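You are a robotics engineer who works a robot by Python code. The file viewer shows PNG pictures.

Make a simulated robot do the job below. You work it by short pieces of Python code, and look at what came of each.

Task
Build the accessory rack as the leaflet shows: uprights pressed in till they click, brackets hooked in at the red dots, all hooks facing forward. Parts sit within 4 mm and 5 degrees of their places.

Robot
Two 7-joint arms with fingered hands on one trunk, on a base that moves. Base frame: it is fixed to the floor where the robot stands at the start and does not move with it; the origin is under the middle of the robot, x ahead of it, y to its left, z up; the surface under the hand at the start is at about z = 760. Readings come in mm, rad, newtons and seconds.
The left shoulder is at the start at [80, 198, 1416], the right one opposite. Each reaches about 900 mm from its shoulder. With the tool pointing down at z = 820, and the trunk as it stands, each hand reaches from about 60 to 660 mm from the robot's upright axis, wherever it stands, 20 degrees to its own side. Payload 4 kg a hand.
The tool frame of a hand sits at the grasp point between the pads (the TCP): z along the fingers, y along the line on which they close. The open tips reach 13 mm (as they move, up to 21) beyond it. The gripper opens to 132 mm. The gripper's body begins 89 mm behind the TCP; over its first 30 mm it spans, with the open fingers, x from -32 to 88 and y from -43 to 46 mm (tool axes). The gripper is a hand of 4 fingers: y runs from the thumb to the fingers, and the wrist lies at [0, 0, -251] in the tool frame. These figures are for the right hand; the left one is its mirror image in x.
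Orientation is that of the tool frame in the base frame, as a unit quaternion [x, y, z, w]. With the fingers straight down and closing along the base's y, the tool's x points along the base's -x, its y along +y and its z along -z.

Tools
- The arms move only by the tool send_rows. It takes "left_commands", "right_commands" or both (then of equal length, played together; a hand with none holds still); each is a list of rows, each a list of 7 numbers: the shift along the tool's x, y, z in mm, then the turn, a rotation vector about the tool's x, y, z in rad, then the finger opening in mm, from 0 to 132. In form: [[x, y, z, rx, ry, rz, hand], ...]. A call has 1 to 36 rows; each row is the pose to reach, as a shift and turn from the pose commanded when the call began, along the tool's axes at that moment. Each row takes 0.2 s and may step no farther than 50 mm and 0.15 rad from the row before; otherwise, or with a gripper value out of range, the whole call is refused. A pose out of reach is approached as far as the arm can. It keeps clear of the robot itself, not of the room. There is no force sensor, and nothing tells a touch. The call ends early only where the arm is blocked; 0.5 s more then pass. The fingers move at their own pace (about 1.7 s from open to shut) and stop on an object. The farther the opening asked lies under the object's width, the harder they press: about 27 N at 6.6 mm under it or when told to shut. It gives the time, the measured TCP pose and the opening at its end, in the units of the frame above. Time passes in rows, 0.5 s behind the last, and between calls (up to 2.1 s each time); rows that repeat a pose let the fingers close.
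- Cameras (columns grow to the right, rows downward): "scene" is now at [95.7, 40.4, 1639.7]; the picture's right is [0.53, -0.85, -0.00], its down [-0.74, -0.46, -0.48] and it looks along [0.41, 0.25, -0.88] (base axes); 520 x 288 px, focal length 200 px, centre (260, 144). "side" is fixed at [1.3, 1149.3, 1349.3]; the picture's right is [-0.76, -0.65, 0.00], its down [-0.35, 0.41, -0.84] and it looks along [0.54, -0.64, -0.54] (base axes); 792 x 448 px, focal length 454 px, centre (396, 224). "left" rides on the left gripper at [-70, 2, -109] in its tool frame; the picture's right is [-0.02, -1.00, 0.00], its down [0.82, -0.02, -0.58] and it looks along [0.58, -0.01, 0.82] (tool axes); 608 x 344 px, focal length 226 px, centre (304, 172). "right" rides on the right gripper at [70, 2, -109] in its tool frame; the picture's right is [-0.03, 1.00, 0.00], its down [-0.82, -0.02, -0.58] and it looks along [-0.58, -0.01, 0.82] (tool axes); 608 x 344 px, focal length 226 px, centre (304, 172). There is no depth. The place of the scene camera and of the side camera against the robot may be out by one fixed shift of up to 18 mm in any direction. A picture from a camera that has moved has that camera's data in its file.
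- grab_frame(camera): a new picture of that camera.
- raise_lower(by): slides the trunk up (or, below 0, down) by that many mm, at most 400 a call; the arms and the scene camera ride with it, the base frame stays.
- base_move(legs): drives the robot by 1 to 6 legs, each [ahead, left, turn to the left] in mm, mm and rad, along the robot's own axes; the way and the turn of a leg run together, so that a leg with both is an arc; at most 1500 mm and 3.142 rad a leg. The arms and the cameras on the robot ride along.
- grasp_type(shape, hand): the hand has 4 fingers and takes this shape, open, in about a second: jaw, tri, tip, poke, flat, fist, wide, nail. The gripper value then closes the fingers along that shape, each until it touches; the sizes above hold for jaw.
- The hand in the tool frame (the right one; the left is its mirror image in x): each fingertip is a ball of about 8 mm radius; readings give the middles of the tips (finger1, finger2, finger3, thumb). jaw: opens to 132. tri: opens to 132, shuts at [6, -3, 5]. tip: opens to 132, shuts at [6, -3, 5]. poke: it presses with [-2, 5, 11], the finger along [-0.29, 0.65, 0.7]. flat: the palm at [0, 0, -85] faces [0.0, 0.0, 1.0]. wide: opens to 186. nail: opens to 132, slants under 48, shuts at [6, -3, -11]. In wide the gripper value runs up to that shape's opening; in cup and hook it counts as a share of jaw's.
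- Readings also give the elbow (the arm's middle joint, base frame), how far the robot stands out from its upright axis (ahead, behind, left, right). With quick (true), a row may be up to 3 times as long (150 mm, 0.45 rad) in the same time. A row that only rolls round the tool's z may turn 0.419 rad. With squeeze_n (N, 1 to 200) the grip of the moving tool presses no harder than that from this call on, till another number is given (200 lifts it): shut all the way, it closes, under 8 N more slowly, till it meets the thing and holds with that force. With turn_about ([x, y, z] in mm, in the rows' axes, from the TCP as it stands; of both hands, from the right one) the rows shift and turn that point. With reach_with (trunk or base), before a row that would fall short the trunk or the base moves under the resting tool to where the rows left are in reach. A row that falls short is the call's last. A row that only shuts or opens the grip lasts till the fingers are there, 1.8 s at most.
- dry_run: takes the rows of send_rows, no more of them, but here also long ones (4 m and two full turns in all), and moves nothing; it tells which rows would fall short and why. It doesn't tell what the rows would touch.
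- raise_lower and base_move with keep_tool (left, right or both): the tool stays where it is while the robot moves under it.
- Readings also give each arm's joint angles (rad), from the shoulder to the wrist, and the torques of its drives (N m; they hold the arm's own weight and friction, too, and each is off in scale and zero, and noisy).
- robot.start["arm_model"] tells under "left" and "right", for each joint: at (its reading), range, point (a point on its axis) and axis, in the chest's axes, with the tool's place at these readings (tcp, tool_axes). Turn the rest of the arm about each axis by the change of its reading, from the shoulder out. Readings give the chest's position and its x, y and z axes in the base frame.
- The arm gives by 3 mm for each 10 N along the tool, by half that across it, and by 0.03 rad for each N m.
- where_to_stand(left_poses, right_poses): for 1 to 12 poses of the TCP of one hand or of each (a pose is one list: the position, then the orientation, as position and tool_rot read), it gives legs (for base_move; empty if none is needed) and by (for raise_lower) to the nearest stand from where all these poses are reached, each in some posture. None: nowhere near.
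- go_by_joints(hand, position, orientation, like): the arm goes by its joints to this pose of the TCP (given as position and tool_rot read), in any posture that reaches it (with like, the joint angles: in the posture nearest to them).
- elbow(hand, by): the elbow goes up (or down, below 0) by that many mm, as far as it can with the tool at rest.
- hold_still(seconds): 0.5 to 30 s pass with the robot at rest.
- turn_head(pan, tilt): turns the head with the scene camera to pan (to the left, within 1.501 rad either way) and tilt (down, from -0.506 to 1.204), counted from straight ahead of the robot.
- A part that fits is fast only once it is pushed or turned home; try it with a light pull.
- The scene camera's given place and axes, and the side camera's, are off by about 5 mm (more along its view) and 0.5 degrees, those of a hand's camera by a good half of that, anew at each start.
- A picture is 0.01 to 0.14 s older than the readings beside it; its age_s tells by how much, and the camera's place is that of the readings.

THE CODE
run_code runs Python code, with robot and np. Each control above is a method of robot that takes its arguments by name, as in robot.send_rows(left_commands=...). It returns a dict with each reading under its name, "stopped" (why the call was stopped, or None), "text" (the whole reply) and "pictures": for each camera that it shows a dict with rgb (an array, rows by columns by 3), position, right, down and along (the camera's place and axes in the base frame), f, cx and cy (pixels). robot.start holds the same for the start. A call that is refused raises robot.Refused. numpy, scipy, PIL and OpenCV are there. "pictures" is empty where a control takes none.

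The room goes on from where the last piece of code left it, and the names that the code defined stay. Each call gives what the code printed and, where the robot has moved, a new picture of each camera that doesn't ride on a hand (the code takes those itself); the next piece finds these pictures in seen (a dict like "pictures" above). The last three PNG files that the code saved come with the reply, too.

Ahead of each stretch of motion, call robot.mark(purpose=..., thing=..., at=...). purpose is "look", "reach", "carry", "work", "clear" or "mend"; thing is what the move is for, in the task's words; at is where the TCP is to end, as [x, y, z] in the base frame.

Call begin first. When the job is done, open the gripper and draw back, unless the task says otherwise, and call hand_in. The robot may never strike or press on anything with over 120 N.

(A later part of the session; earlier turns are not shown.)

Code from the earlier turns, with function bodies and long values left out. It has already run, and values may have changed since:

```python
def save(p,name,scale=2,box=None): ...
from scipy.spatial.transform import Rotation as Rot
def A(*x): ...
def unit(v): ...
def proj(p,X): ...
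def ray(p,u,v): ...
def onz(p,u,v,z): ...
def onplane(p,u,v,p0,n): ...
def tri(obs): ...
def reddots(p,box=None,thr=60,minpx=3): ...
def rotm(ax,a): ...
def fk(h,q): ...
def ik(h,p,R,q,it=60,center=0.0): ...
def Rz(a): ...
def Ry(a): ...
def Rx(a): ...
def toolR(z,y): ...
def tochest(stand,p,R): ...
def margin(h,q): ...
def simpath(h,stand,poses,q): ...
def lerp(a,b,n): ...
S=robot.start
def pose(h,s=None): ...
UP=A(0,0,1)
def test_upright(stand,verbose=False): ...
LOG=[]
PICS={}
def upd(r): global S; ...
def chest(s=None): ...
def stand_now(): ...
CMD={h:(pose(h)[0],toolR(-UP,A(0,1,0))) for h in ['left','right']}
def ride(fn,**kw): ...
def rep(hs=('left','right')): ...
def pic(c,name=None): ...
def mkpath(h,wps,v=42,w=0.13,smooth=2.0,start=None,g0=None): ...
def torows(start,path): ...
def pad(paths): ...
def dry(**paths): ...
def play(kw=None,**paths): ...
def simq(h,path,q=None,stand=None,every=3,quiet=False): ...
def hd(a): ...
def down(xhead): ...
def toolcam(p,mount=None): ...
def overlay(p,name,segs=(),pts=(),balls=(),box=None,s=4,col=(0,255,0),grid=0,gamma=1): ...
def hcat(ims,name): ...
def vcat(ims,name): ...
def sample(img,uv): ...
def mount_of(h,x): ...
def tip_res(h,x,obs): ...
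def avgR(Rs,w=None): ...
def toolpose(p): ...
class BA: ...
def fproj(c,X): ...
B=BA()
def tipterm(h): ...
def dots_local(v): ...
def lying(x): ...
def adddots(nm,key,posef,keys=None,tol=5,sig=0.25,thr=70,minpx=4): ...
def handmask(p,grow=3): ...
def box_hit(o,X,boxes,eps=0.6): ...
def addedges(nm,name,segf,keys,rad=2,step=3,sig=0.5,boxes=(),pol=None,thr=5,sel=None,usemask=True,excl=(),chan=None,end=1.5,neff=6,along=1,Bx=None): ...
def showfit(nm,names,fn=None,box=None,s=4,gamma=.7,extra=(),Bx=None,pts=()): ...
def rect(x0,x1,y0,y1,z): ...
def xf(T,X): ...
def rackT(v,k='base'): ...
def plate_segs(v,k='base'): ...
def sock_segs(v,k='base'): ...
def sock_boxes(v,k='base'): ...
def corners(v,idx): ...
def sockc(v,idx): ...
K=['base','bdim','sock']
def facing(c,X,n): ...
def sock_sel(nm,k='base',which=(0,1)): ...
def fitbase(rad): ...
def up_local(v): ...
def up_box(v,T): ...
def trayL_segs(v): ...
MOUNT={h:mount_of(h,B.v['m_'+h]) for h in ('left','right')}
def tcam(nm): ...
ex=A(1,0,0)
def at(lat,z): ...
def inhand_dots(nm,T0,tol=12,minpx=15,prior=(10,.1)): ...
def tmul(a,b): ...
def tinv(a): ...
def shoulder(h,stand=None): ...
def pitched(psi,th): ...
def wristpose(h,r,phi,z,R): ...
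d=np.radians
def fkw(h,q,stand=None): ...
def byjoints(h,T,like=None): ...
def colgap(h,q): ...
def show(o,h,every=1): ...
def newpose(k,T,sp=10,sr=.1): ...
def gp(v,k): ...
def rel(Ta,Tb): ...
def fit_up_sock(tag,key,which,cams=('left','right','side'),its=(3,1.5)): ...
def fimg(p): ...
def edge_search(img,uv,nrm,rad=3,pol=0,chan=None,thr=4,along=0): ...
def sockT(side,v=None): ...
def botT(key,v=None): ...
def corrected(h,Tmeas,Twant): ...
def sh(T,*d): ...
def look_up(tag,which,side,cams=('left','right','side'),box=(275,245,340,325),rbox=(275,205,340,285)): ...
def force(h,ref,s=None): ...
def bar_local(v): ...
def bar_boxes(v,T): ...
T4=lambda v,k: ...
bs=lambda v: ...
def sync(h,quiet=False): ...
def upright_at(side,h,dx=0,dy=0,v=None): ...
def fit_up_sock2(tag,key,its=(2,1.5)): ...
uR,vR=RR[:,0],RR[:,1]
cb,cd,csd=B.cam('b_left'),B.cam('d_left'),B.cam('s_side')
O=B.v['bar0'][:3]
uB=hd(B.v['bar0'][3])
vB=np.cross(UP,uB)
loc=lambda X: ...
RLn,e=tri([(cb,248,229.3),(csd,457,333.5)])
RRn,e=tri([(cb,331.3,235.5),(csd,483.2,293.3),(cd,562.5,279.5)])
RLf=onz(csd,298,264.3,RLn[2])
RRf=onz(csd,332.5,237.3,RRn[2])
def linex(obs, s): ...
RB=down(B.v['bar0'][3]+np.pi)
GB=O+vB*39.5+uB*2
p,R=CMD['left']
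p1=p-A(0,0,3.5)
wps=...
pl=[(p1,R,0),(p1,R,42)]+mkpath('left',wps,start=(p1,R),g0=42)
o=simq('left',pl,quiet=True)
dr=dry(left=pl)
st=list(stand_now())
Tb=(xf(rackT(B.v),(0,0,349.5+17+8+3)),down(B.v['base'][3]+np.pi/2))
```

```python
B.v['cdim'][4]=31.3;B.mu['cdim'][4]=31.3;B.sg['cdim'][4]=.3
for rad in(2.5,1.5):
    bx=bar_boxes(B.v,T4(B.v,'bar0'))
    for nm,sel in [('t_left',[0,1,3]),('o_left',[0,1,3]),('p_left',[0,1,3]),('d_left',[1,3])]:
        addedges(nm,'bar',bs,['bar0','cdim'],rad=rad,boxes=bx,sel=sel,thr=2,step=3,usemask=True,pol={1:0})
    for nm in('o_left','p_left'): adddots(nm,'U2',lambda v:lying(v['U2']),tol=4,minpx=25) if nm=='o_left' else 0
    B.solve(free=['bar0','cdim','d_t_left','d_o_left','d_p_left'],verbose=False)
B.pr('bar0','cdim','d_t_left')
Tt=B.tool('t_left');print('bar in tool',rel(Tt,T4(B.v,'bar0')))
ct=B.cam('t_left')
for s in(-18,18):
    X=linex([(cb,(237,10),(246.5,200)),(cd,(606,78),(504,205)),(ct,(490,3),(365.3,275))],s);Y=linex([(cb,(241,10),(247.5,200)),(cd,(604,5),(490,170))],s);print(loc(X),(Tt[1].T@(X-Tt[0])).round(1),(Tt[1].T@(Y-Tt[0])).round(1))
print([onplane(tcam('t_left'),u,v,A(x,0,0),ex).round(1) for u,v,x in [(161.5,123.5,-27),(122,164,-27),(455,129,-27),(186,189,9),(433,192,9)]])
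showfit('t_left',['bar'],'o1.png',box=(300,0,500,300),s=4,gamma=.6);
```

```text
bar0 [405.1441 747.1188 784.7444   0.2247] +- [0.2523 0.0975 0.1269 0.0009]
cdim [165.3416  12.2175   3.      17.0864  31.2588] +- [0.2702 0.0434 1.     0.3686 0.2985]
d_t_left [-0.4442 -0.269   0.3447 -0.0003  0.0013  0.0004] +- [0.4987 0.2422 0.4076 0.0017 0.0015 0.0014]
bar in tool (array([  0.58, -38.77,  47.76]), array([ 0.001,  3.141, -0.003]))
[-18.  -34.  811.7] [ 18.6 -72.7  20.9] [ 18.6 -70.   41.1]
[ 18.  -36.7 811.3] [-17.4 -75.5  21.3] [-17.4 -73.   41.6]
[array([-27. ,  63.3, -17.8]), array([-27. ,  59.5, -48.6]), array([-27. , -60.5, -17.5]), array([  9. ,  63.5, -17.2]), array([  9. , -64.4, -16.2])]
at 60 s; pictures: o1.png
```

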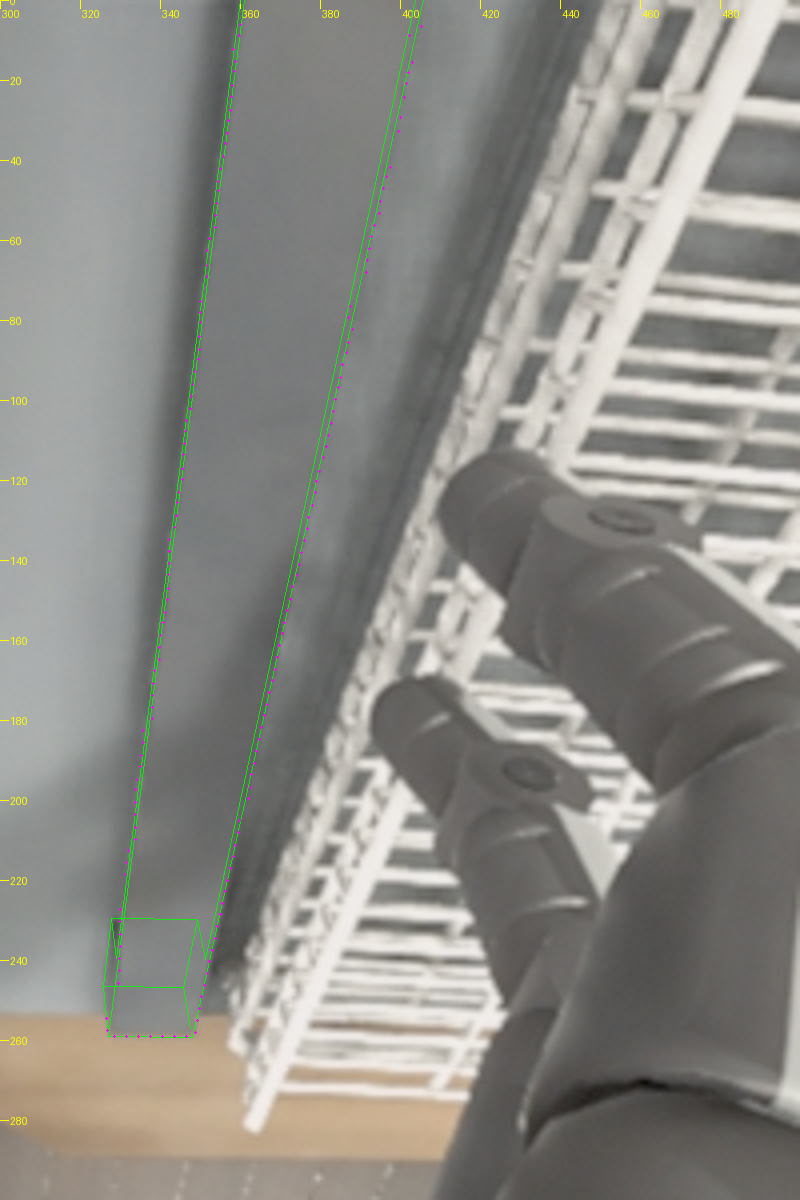

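```python
p,R=CMD['left'];RB=down(B.v['bar0'][3]+np.pi)
Tw=(B.v['bar0'][:3]+vB*(38.77+9.5)+A(0,0,-2+5),RB);Tn=corrected('left',Tt,Tw);print(Tn[0]-p)
REFS=LOG[-1]
pl=mkpath('left',[dict(p=Tn[0]+A(0,0,36),R=Tn[1],g=120,n=2),dict(p=Tn[0]+A(0,0,10),v=11),dict(p=Tn[0],v=5)],smooth=1)
play(left=pl);rep(['left']);print('F',force('left',REFS),S['left_fingertips'])
save(pic('left','u_left'),'l1.png',2)
def fit_bar(tag,T0,views,its=(4,2,1.5),free=None,sp=10,sr=.1,thr=2):
    key='bar_'+tag;newpose(key,T0,sp,sr)
    for rad in its:
        bx=bar_boxes(B.v,gp(B.v,key))
        for nm,sel,kw in views: addedges(nm,key,lambda v:xf(gp(v,key),bar_local(v)),[key,'cdim'],rad=rad,boxes=bx+kw.get('boxes',[]),sel=sel,thr=thr,step=3,**{k:x for k,x in kw.items() if k!='boxes'})
        B.solve(free=[key]+(free or []),verbose=False)
    return key
k=fit_bar('u',T4(B.v,'bar0'),[('u_left',[0,1,3],{})],sp=3,sr=.02);print(rel(B.tool('u_left'),gp(B.v,k)),B.sd[k])
```

```text
[ -2.751   9.026 -44.68 ]
left at [395.5 793.3 786.8] off [ 0.  -1.8 -0.5] rot off [-0.002 -0.002 -0.004] w 120.6 q [ 1.04  0.76  0.27  0.34  0.49 -1.64  1.  ]
t 62.0 stand [ 203.5     36.2      0.245 1311.3  ]
F [ 0.3  0.7 -0.8] [[-17.8, 68.5, 6.2], [18.0, 67.7, 6.5], [18.3, -69.1, 5.8], [-18.1, -67.7, 6.1]]
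(array([  0.62, -46.77,   1.36]), array([0.003, 3.139, 0.003])) [2.452 0.809 0.88  0.015 0.007 0.004]
at 62 s; pictures: scene, side, l1.png
```

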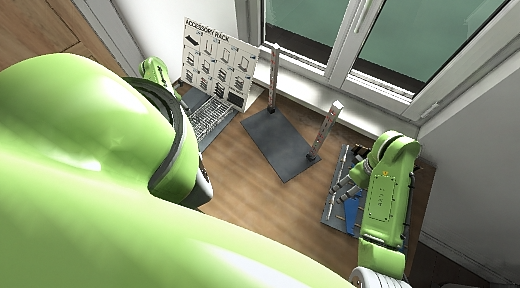

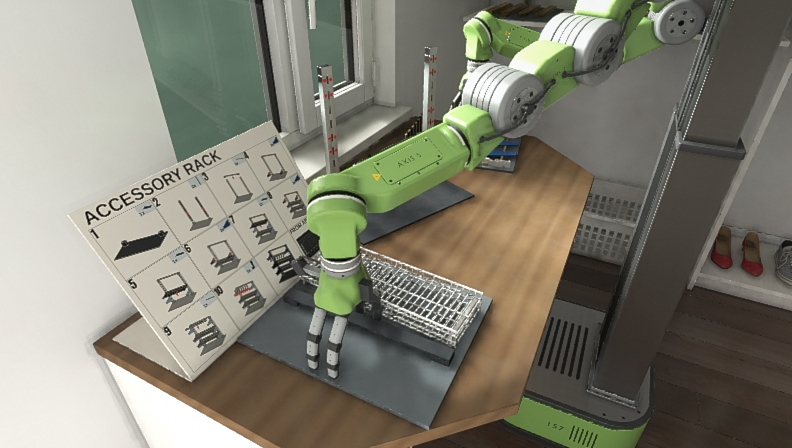

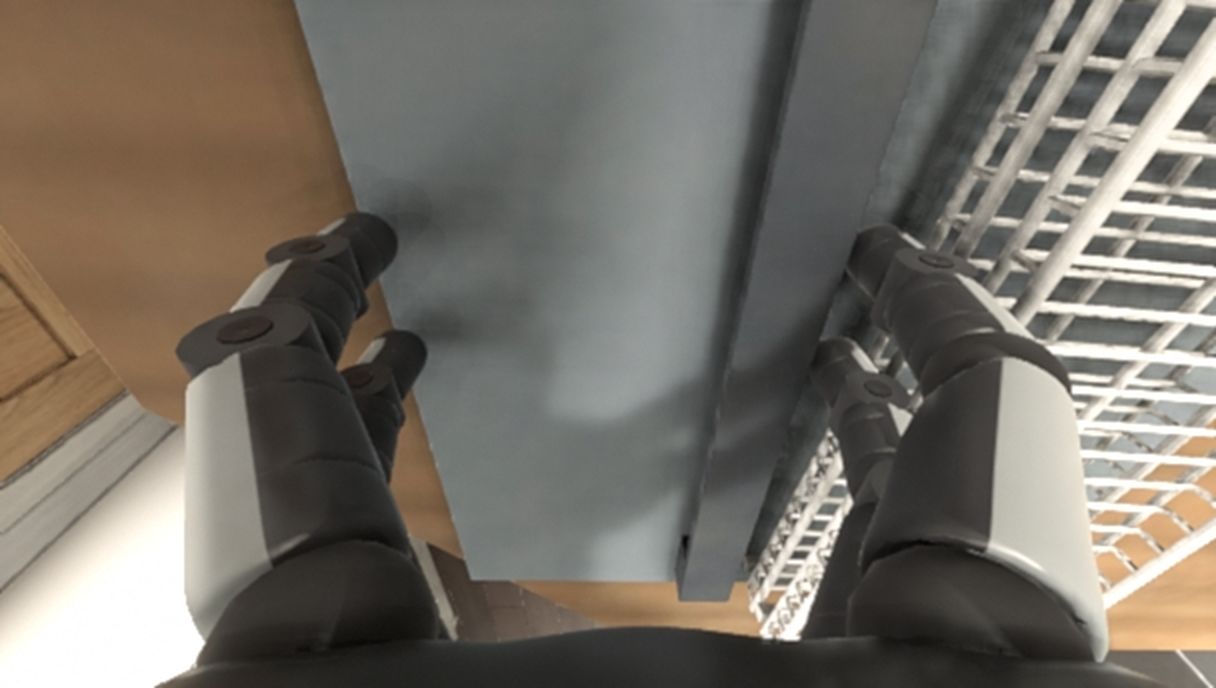

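```python
p,R=CMD['left']
pl=[(p+A(0,0,.6)*min(1,i/3)-vB*12*np.clip((i-4)/6,0,1),R,g) for i,g in enumerate([112,102,92,82,72,62,52,42,34,28,22])]
play(left=pl+[(pl[-1][0],R,0)]);rep(['left']);print('F',force('left',REFS),S['left_fingertips'])
save(pic('left','v_left'),'l1.png',2);pic('side','v_side')
B.usepic('v_left');Tv=B.tool('v_left');BIN=(A(0.6,0,2.2),np.diag([-1.,1,-1]))
overlay(B.cam('v_side'),'o1.png',box=(250,270,490,410),s=5,gamma=.6,segs=list(xf(tmul(Tv,BIN),bar_local(B.v))));
```

```text
left at [398.5 782.2 786.3] off [ 0.3 -1.2 -1.6] rot off [-0.002 -0.002 -0.004] w 26.0 q [ 1.03  0.66  0.37  0.38  0.52 -1.69  1.03]
t 66.8 stand [ 203.5     36.3      0.245 1311.3  ]
F [ 0.2  0.5 -1.3] [[-18.0, 16.2, 2.8], [17.8, 18.6, 4.1], [18.0, -14.8, 2.9], [-17.3, -18.0, 4.4]]
at 67 s; pictures: scene, side, l1.png, o1.png
```

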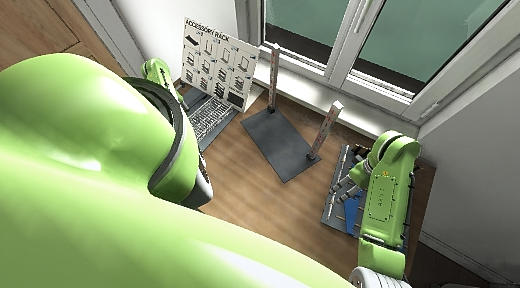

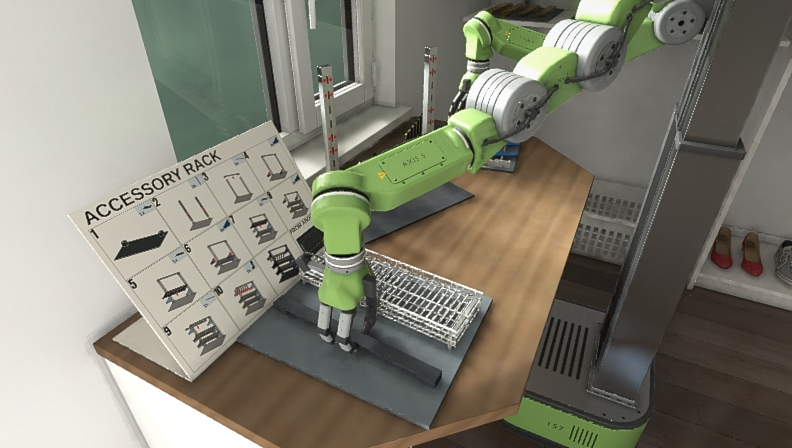

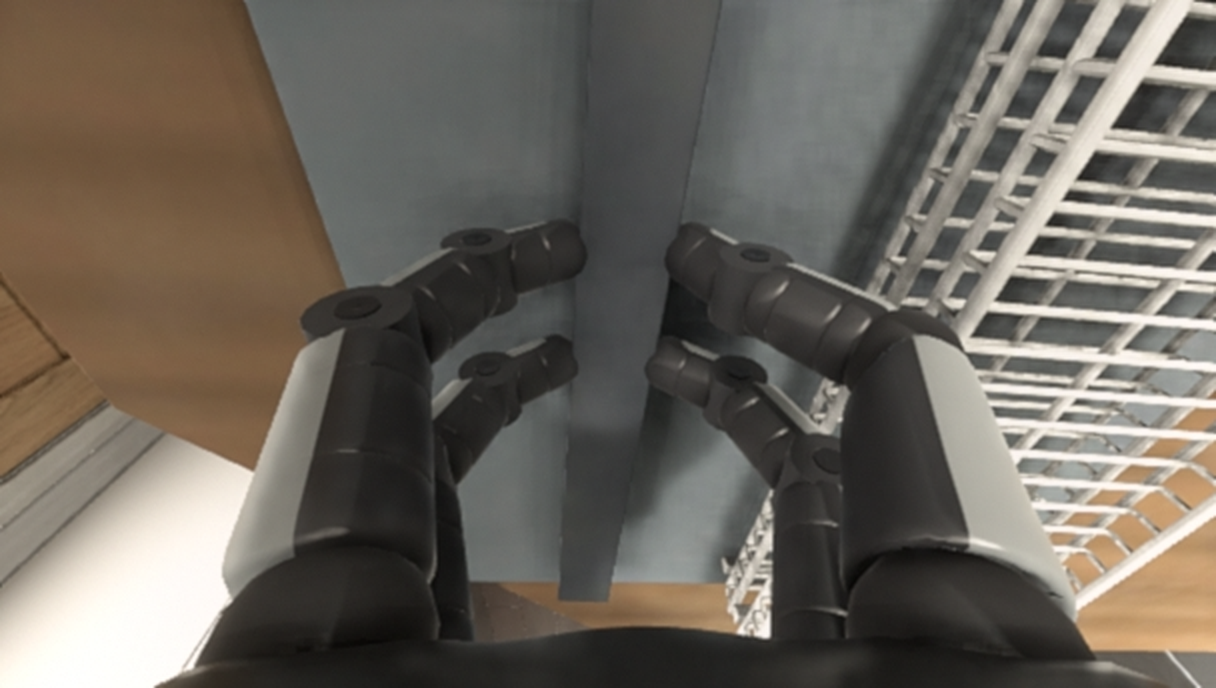

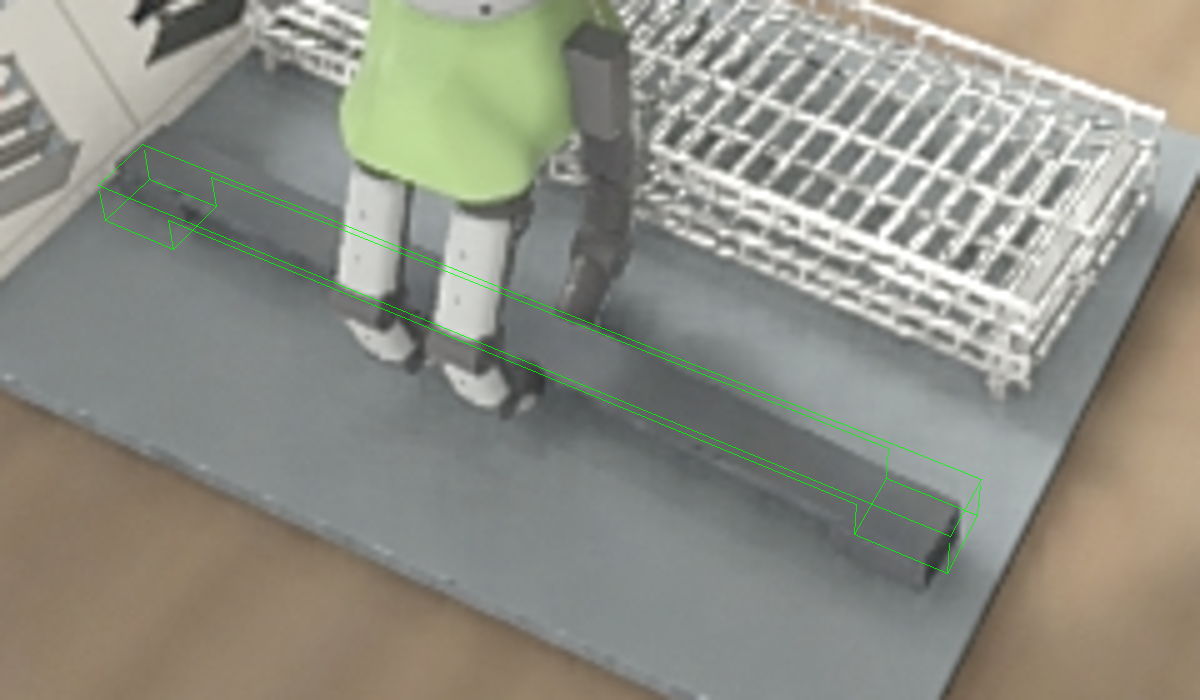

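```python
T0=tmul(Tv,(A(0,0,3),Rz(0.07)@BIN[1]))
k=fit_bar('v',T0,[('v_left',[0,1,3],{}),('v_side',[0,1,2,3,4,5,10,13,17],{'excl':[(310,270,380,356)]})],its=(5,3,2,1.5),sp=5,sr=.1,free=['d_v_left'])
print(rel(B.tool('v_left'),gp(B.v,k)),B.sd[k]);print(gp(B.v,k)[0],Rot.from_matrix(gp(B.v,k)[1]).as_euler('xyz'))
showfit('v_side',[k],'o1.png',box=(250,270,490,410),s=5,gamma=.6)
hcat([overlay(B.cam('v_left'),None,box=(240,90,380,310),s=4.5,gamma=.5),showfit('v_left',[k],box=(240,90,380,310),s=4.5,gamma=.5)],'o2.png');
```

```text
(array([-1.15,  0.13,  0.74]), array([ 0.117, -3.134, -0.056])) [0.331 0.349 0.467 0.022 0.004 0.002]
[399.247 783.187 784.7  ] [-0.036  0.001  0.148]
at 67 s; pictures: o1.png, o2.png
```

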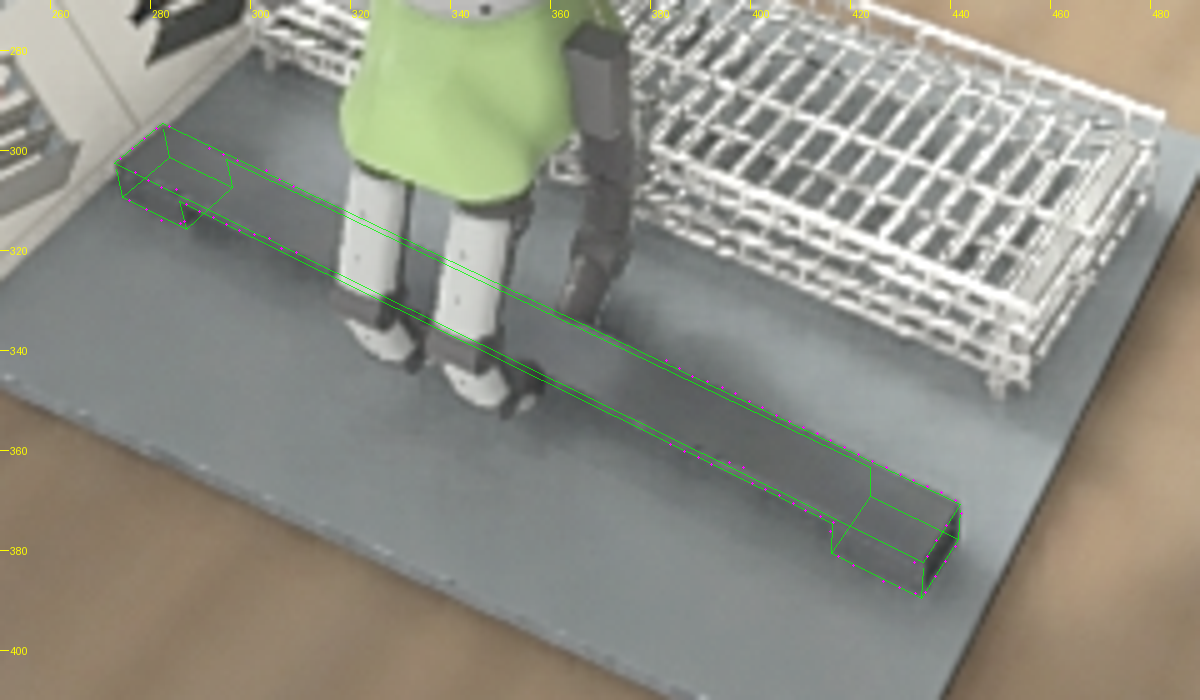

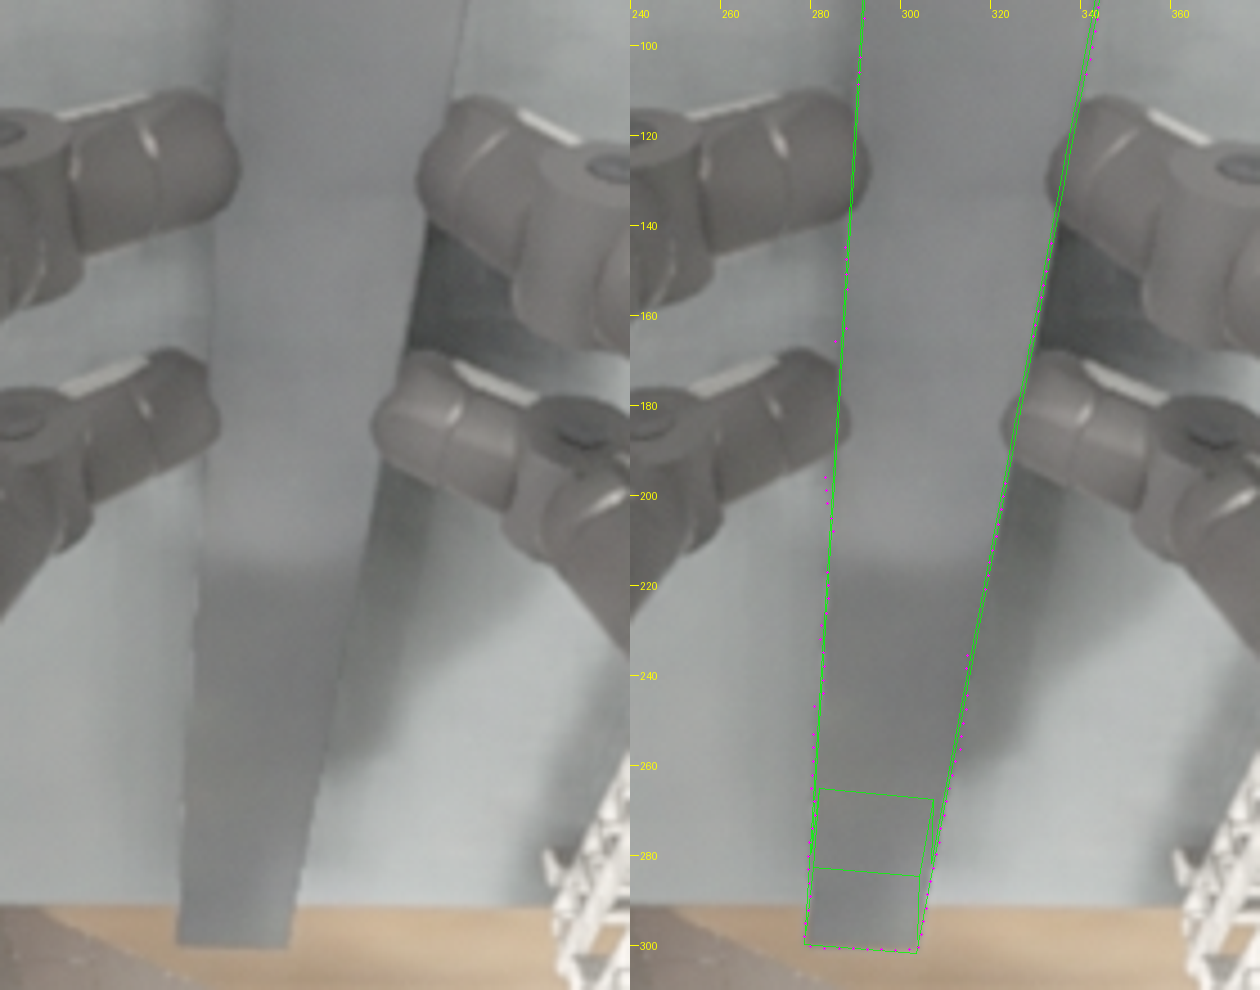

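```python
Tb=gp(B.v,k);Tb=(Tb[0],Rz(Rot.from_matrix(Tb[1]).as_euler('xyz')[2]));BIN=tmul(tinv(B.tool('v_left')),Tb)
robot.mark(purpose='carry',thing='top bar',at=[703,356,1124])
r=ride(robot.raise_lower,by=113);sync('left');sync('right');rep();print(S['trunk travel left (down, up)'])
pic('left','w_left');pic('side','w_side');B.usepic('w_left')
k=fit_bar('w',tmul(B.tool('w_left'),BIN),[('w_left',[0,1,3],{})],its=(3,1.5),sp=2,sr=.02);print(rel(B.tool('w_left'),gp(B.v,k)),rel((A(0,0,0),np.eye(3)),BIN))
ZT=B.v['udim'][2]+B.v['udim'][3];print('upright length',ZT)
def bar_at(dx,dy,gap,tilt=0,v=None): # gap: caps' lower edge over the uprights' tops
    v=v or B.v;return tmul(rackT(v),(A(dx+0.4,dy,ZT+gap+v['cdim'][3]),Rx(tilt)@Rz(-np.pi/2)))
Tend=tmul(bar_at(-35,0,10),tinv(BIN));print(Tend[0])
p,R=CMD['left']
wps=[dict(p=[440,740,1010],R=Rz(-.35)@R),dict(p=[535,630,1130],R=Rz(-1.0)@R),dict(p=[620,480,1148],R=Rz(-1.65)@R),dict(p=Tend[0],R=Tend[1],v=35)]
pl=mkpath('left',wps);simq('left',pl,every=2)
for p_,R_,g in pl[::2]: print(p_.round(0),(xf(tinv(rackT(B.v)),xf(tmul((p_,R_),BIN),[(-165,0,-17),(165,0,-17)]))).round(0).tolist())
def camtool(h,campos,R): return A(campos)-R@MOUNT[h][0],R
UR=xf(rackT(B.v),(0,-150,ZT));Tobs=camtool('right',A(UR[0],UR[1],1130)-200*hd(d(55)),pitched(d(61),d(40)))
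pr=mkpath('right',[dict(p=Tobs[0],R=Tobs[1],v=25,w=.08)]);print(Tobs[0]);simq('right',pr,every=3)
dry(left=pl,right=pr);
```

```text
sync left [-1.4 -0.8 -0.9] [-0.  0. -0.]
sync right [-1.6  0.1  0. ] [-0. -0. -0.]
left at [398.1 781.9 899.9] off [-0.1 -0.6 -0.1] rot off [-0.002 -0.002 -0.004] w 26.1 q [ 1.03  0.65  0.36  0.4   0.52 -1.7   1.04]
right at [642.9  31.7 993.9] off [ 2.3  1.2 -2. ] rot off [-0.002  0.001  0.002] w 132.0 q [-0.25 -0.62  1.46  0.99  2.29  2.32 -0.18]
t 69.0 stand [ 205.1     36.2      0.245 1424.3  ]
[-837.0, 3.0]
(array([-1.45,  0.24, -0.18]), array([-0.113,  3.138, -0.01 ])) (array([-1.15,  0.13,  0.74]), array([ 0.117, -3.137,  0.001]))
upright length 348.9638008920099
[ 668.63   363.622 1145.496]
0 [ 1.02  0.61  0.43  0.42  0.54 -1.75  1.04] err 0.0 0.0 m 0.39 col 171
2 [ 0.96  0.41  0.72  0.52  0.68 -2.03  1.04] err 0.0 0.0 m 0.48 col 146
4 [ 0.88  0.28  0.97  0.56  0.83 -2.28  1.03] err 0.0 0.0 m 0.53 col 130
6 [ 0.78  0.19  1.17  0.56  0.97 -2.48  1.02] err 0.0 0.0 m 0.38 col 119
8 [ 0.67  0.14  1.35  0.5   1.1  -2.65  1.01] err 0.0 0.0 m 0.21 col 115
10 [ 0.54  0.05  1.48  0.5   1.18 -2.74  0.96] err 0.0 0.0 m 0.12 col 100
12 [ 0.4  -0.02  1.56  0.51  1.24 -2.8   0.91] err 0.0 0.0 m 0.07 col 89
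14 [ 0.25 -0.05  1.59  0.5   1.26 -2.83  0.87] err 0.0 0.0 m 0.04 col 79
16 [ 0.09 -0.05  1.6   0.51  1.26 -2.82  0.88] err 0.0 0.0 m 0.04 col 70
18 [ 0.02 -0.03  1.58  0.5   1.26 -2.82  0.87] err 0.0 0.0 m 0.04 col 70
[402. 779. 910.] [[-533.0, 307.0, 124.0], [-219.0, 409.0, 123.0]]
[426. 755. 972.] [[-511.0, 319.0, 186.0], [-184.0, 357.0, 186.0]]
[ 457.  720. 1032.] [[-473.0, 330.0, 246.0], [-146.0, 290.0, 245.0]]
[ 495.  676. 1080.] [[-418.0, 336.0, 293.0], [-111.0, 213.0, 293.0]]
[ 531.  632. 1122.] [[-353.0, 335.0, 336.0], [-87.0, 141.0, 336.0]]
[ 566.  576. 1137.] [[-280.0, 317.0, 350.0], [-72.0, 61.0, 350.0]]
[ 599.  518. 1143.] [[-202.0, 288.0, 357.0], [-64.0, -12.0, 357.0]]
[ 629.  458. 1147.] [[-127.0, 247.0, 361.0], [-56.0, -76.0, 361.0]]
[ 656.  395. 1146.] [[-65.0, 193.0, 360.0], [-42.0, -137.0, 360.0]]
[ 669.  364. 1145.] [[-35.0, 165.0, 359.0], [-35.0, -165.0, 359.0]]
[ 619.883  148.699 1091.495]
0 [-0.25 -0.64  1.46  1.02  2.3   2.32 -0.17] err 0.0 0.0 m 0.2 col 54
3 [-0.25 -0.71  1.41  1.24  2.48  2.23  0.01] err 0.0 0.0 m 0.25 col 54
6 [-0.27 -0.75  1.31  1.48  2.68  2.08  0.25] err 0.0 0.0 m 0.19 col 57
9 [-0.33 -0.74  1.13  1.72  2.83  1.88  0.52] err 0.0 0.0 m 0.03 col 62
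11 [-0.35 -0.6   0.89  1.91  2.83  1.89  0.59] err 0.0 0.0 m 0.03 col 64
dry 19 rows: every row is in reach
left fingertips at the last pose, as now bent (base frame): [[682.0, 344.0, 1143.0], [689.0, 379.0, 1142.0], [656.0, 383.0, 1143.0], [648.0, 348.0, 1142.0]]
right fingertips at the last pose, as now bent (base frame): [[550.0, 175.0, 1076.0], [564.0, 199.0, 1099.0], [693.0, 128.0, 1099.0], [680.0, 104.0, 1076.0]]
at 69 s; pictures: scene, side
```

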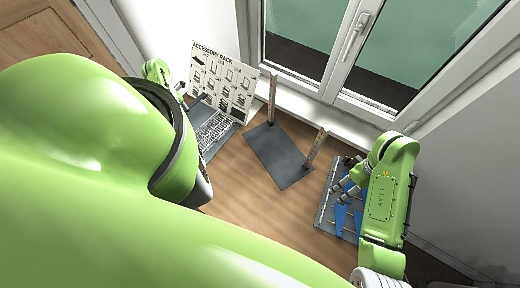

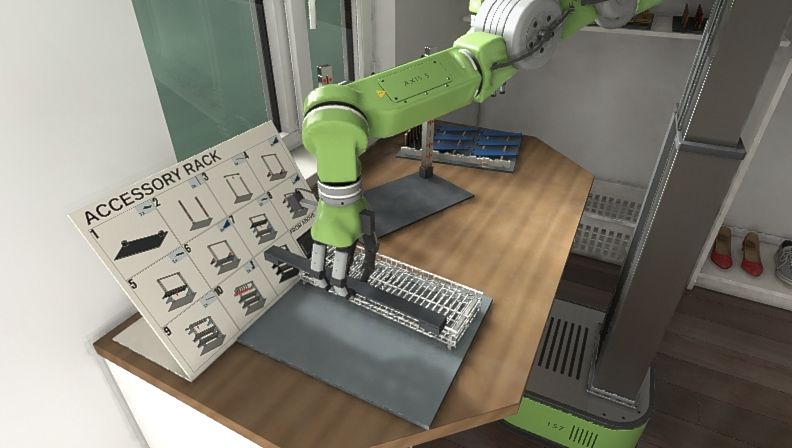

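```python
Tobs=camtool('right',A(UR[0],UR[1],1143)-195*hd(d(55)),pitched(d(59),d(33)))
pr=mkpath('right',[dict(p=Tobs[0],R=Tobs[1],v=16,w=.06)]);o=simq('right',pr,every=30)
dr=dry(left=pl,right=pr)
if 'every row is in reach' in dr['text']:
    play(left=pl,right=pr);rep()
    for c in('left','right','side','scene'): pic(c,'x_'+c)
    save(PICS['x_left'],'l.png',2);save(PICS['x_right'],'r.png',2)
    overlay(B.cam('x_side'),'o1.png',box=(300,0,480,160),s=6,gamma=.8)
```

```text
0 [-0.25 -0.64  1.46  1.01  2.29  2.32 -0.17] err 0.0 0.0 m 0.19 col 54
13 [-0.39 -0.73  1.23  1.63  2.72  1.94  0.61] err 0.0 0.0 m 0.14 col 68
dry 19 rows: every row is in reach
left fingertips at the last pose, as now bent (base frame): [[682.0, 344.0, 1143.0], [689.0, 379.0, 1142.0], [656.0, 383.0, 1143.0], [648.0, 348.0, 1142.0]]
right fingertips at the last pose, as now bent (base frame): [[554.0, 173.0, 1076.0], [569.0, 199.0, 1096.0], [696.0, 123.0, 1096.0], [681.0, 97.0, 1076.0]]
left at [ 667.5  363.2 1146.1] off [-1.1 -0.4  0.6] rot off [ 0.002  0.002 -0.004] w 26.1 q [ 0.02 -0.04  1.61  0.47  1.22 -2.78  0.83]
right at [ 623.7  144.1 1090.3] off [ 0.2 -1.7  0.2] rot off [-0.004  0.008 -0.   ] w 132.0 q [-0.39 -0.72  1.23  1.62  2.72  1.94  0.61]
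t 73.9 stand [ 204.8     34.9      0.245 1424.8  ]
at 74 s; pictures: scene, side, l.png, r.png, o1.png
```

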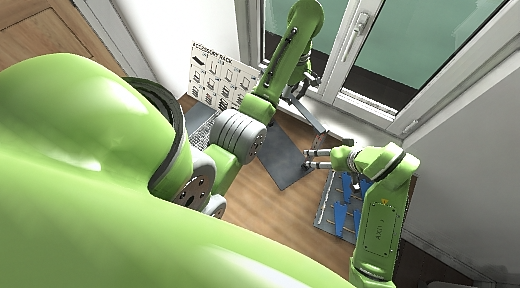

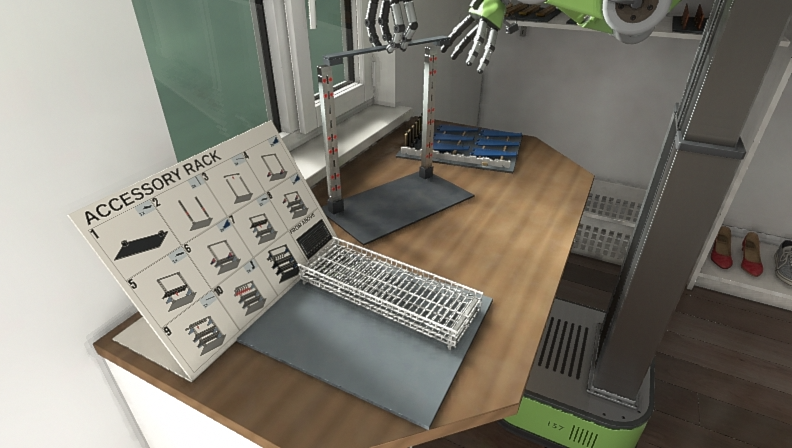

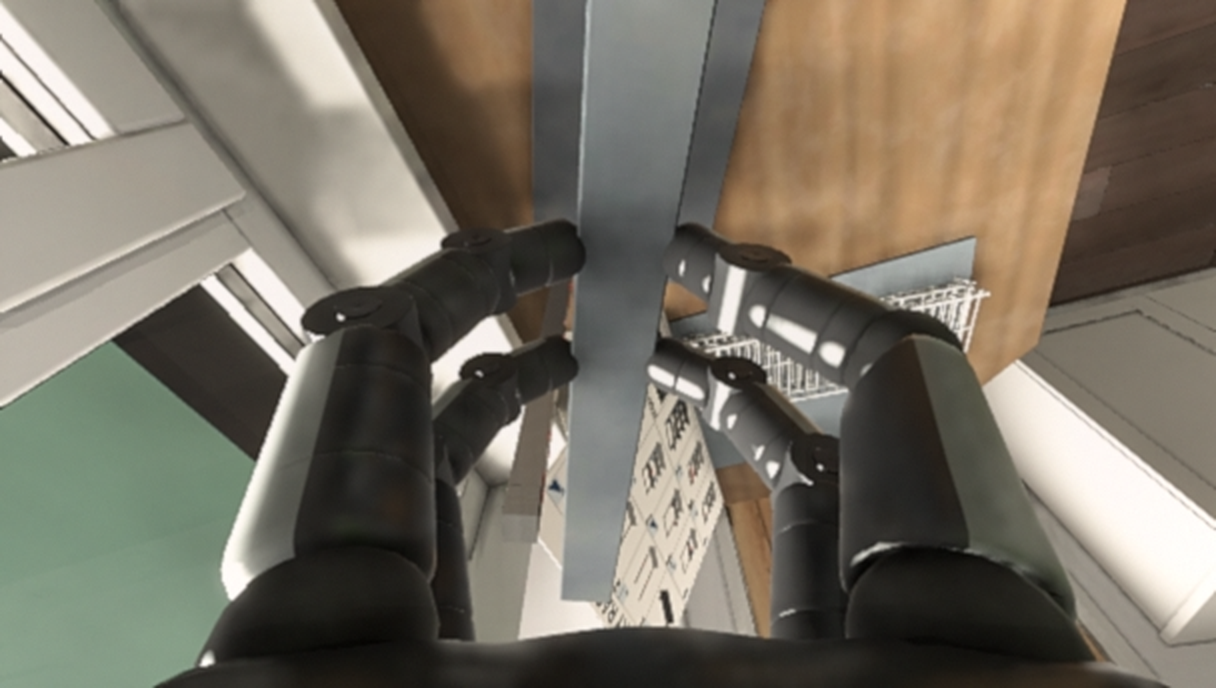

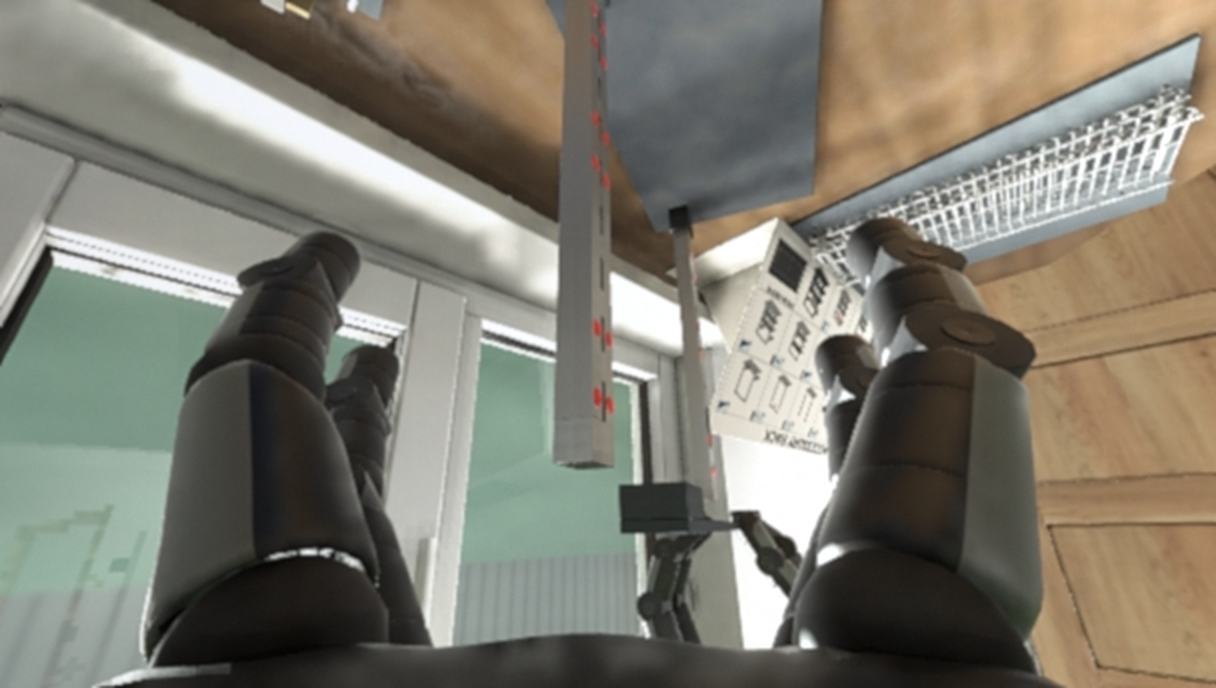

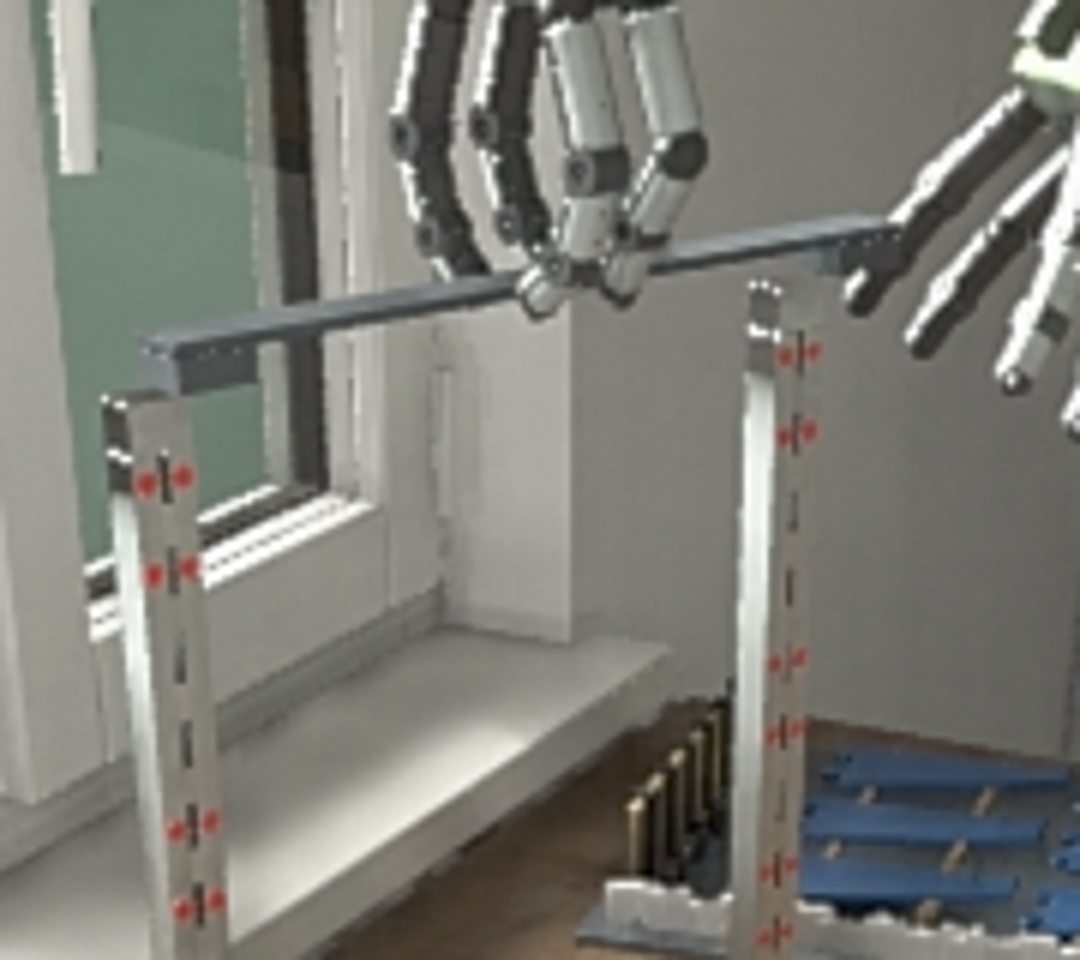

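```python
def upT(v,side,k='base'):
    x=v['dU%+d'%side];T=tmul(rackT(v,k),(A(0,side*v['sock'][0],v['uoff'][1]),np.eye(3)))
    return tmul(tmul(T,(x[:3],Rot.from_rotvec(x[3:]).as_matrix())),(A(v['uoff'][0],0,v['udim'][2]),Rz(np.pi)))
for s_ in(-1,1): B.add('dU%+d'%s_,np.zeros(6),[.2,.2,.2,.004,.004,.006])
B.add('uoff',[-8.7,0],[.5,.5])
UK=lambda s_,k='base':[k,'sock','udim','uoff','dU%+d'%s_]
def up_boxes(v,k='base'): return [up_box(v,upT(v,s_,k)) for s_ in(-1,1)]
def up_sel(nm,s_,k='base',top=True):
    c=B.cam(nm);T=upT(B.v,s_,k);o=T[1].T@(c['position']-T[0]);w,dd,b,t=B.v['udim']
    f={'F':o[0]>0,'Bk':o[0]<-dd,'P':o[1]>w,'M':o[1]<-w,'T':o[2]>t}
    sel=[i for i,(a,b_) in {0:('F','P'),1:('F','M'),4:('Bk','P'),5:('Bk','M')}.items() if f[a]!=f[b_]]
    if top: sel+=[i for i,a in {3:'F',8:'P',9:'M',10:'Bk'}.items() if f[a]!=f['T']]
    return sel
def add_uprights(nm,rad,bx=(),excl=(),sides=(-1,1),dots=True,top=True,k='base',sig=.4,dtol=2.5,minpx=None):
    for s_ in sides:
        addedges(nm,'UP%+d'%s_,lambda v,s_=s_:xf(upT(v,s_,k),up_local(v)),UK(s_,k),rad=rad,boxes=up_boxes(B.v,k)+sock_boxes(B.v,k)+list(bx),sel=up_sel(nm,s_,k,top),sig=sig,thr=4,excl=excl,neff=10)
        far=PICS[nm]['cam'] in('side','scene')
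        if dots: adddots(nm,'UP%+d'%s_,lambda v,s_=s_:upT(v,s_,k),keys=UK(s_,k),tol=dtol,minpx=minpx or (3 if far else 8),thr=45 if far else 60,sig=.4 if far else .3)
B.terms=[t for t in B.terms if not (t[0].startswith('bar_') or t[0].startswith('Un@') or t[0].startswith('Us@') or t[0].endswith('_Un') or t[0].endswith('_Us'))]
B.usepic('x_left');newpose('bar_x',tmul(B.tool('x_left'),BIN),3,.03)
def bar_sel(nm,key):
    c=B.cam(nm);T=gp(B.v,key);o=T[1].T@(c['position']-T[0]);L,w,t,hc,cl=B.v['cdim'];sel=[]
    top=o[2]>0;P_=o[1]>w;M_=o[1]<-w
    sel+=[i for i,f in {0:o[0]<-L,1:P_,2:o[0]>L,3:M_}.items() if f!=top]
    for j,(x0,x1) in enumerate([(-L,-L+cl),(L-cl,L)]):
        fc=[o[0]<x0,P_,o[0]>x1,M_];bot=o[2]<-hc
        sel+=[4+8*j+i for i in range(4) if fc[i]!=bot]+[8+8*j+i for i in range(4) if fc[i]!=fc[i-1]]
    sel+=[i for i,f in {20:P_,21:M_}.items() if f!=(o[2]<-t)]
    return sel
def fit_top(tag,its=(3,2,1.5),cams=('left','right','side'),excl={}):
    key='bar_'+tag
    for rad in its:
        bb=bar_boxes(B.v,gp(B.v,key))
        for c in cams:
            nm=f'{tag}_{c}';ex_=excl.get(c,())
            add_uprights(nm,rad,bb,ex_,sides=(1,) if c=='left' else(-1,1),dots=c!='left')
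            addedges(nm,key,lambda v:xf(gp(v,key),bar_local(v)),[key,'cdim'],rad=rad,boxes=bb+up_boxes(B.v),sel=bar_sel(nm,key),thr=4,step=2,excl=ex_,sig=.4,neff=8)
            if c!='left': addedges(nm,'plate',plate_segs,K,rad=rad,boxes=up_boxes(B.v)+sock_boxes(B.v),sel=[1,2] if c=='right' else [2,3],sig=.5,thr=4,excl=[(300,180,330,240)] if c=='side' else [])
        B.solve(verbose=False,iters=6)
    report_top(key)
def report_top(key):
    T=gp(B.v,key);L,w,t,hc,cl=B.v['cdim']
    for s_ in(-1,1):
        Ut=tmul(upT(B.v,s_),(A(-B.v['udim'][1]/2,0,B.v['udim'][3]),Rz(np.pi)))
        print('cap',s_,rel(Ut,tmul(T,(A(-s_*(L-cl/2),0,-hc),Rz(np.pi/2)))))
for nm,s_ in(('n_left',-1),('s_left',1)): adddots(nm,'UP%+d'%s_,lambda v,s_=s_:upT(v,s_),keys=UK(s_),tol=3,minpx=12,sig=.2)
EX={'side':[(362,0,425,60),(438,0,520,80)],'right':[(318,266,360,344),(374,250,420,344)]}
fit_top('x',excl=EX)
B.pr('base','sock','udim','uoff','cdim','dU-1','dU+1','m_left','m_right','m_side','bar_x','d_x_left','d_x_right')
hcat([showfit('x_right',['bar_x','UP-1','UP+1'],box=(265,190,395,290),s=7,gamma=.6),showfit('x_left',['bar_x','UP+1'],box=(240,170,330,310),s=5)],'o1.png')
showfit('x_side',['bar_x','UP-1','UP+1'],'o2.png',box=(305,20,465,110),s=8);
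```

```text
cap -1 (array([-33.15,  -1.1 ,   9.89]), array([0.002, 0.002, 0.013]))
cap 1 (array([-36.23,  -0.85,  10.96]), array([0.004, 0.004, 0.015]))
base [702.701  355.8358 768.6381  -0.1946] +- [0.323  0.2495 0.3996 0.0008]
sock [149.6738  11.6896  15.7239   2.9052  31.3054] +- [0.1484 0.0683 0.0514 0.0631 0.1547]
udim [ 12.4958  17.8772  66.5958 282.8636] +- [0.0368 0.1152 0.1956 0.3415]
uoff [-8.6224 -0.0135] +- [0.2305 0.2908]
cdim [165.7213  12.2388   4.6116  16.658   31.2866] +- [0.3006 0.0397 0.1938 0.1351 0.2757]
dU-1 [-0.0261  0.0436  0.0078  0.0009 -0.0001 -0.0011] +- [0.171  0.1364 0.173  0.0013 0.0014 0.0049]
dU+1 [ 0.0388  0.0816 -0.0099 -0.0003 -0.0019 -0.0024] +- [0.171  0.1276 0.1714 0.0012 0.0013 0.0047]
m_left [ 3.2042  2.3937  1.6955 -0.0004 -0.0003  0.0049] +- [0.3181 0.2637 0.3485 0.001  0.0012 0.0009]
m_right [-2.001   1.2955  1.9267 -0.0001  0.0027  0.0016] +- [0.3693 0.2934 0.4546 0.0014 0.0013 0.0011]
m_side [-10.3532  -2.7116  -0.5793  -0.0041   0.0003  -0.0008] +- [0.963  0.7141 1.4092 0.0012 0.001  0.0008]
bar_x [ 0.6333 -0.9574  0.0225  0.0012 -0.0018  0.0152] +- [0.3811 0.5546 0.3757 0.0015 0.0064 0.0015]
d_x_left [ 0.171  -0.2664  0.2343 -0.0012 -0.0005 -0.0002] +- [0.3773 0.5293 0.4383 0.0015 0.0014 0.0014]
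d_x_right [ 0.2579  0.3    -0.7009  0.0007 -0.0001 -0.0005] +- [0.3909 0.4577 0.3805 0.0012 0.0013 0.0012]
at 74 s; pictures: o1.png, o2.png
```

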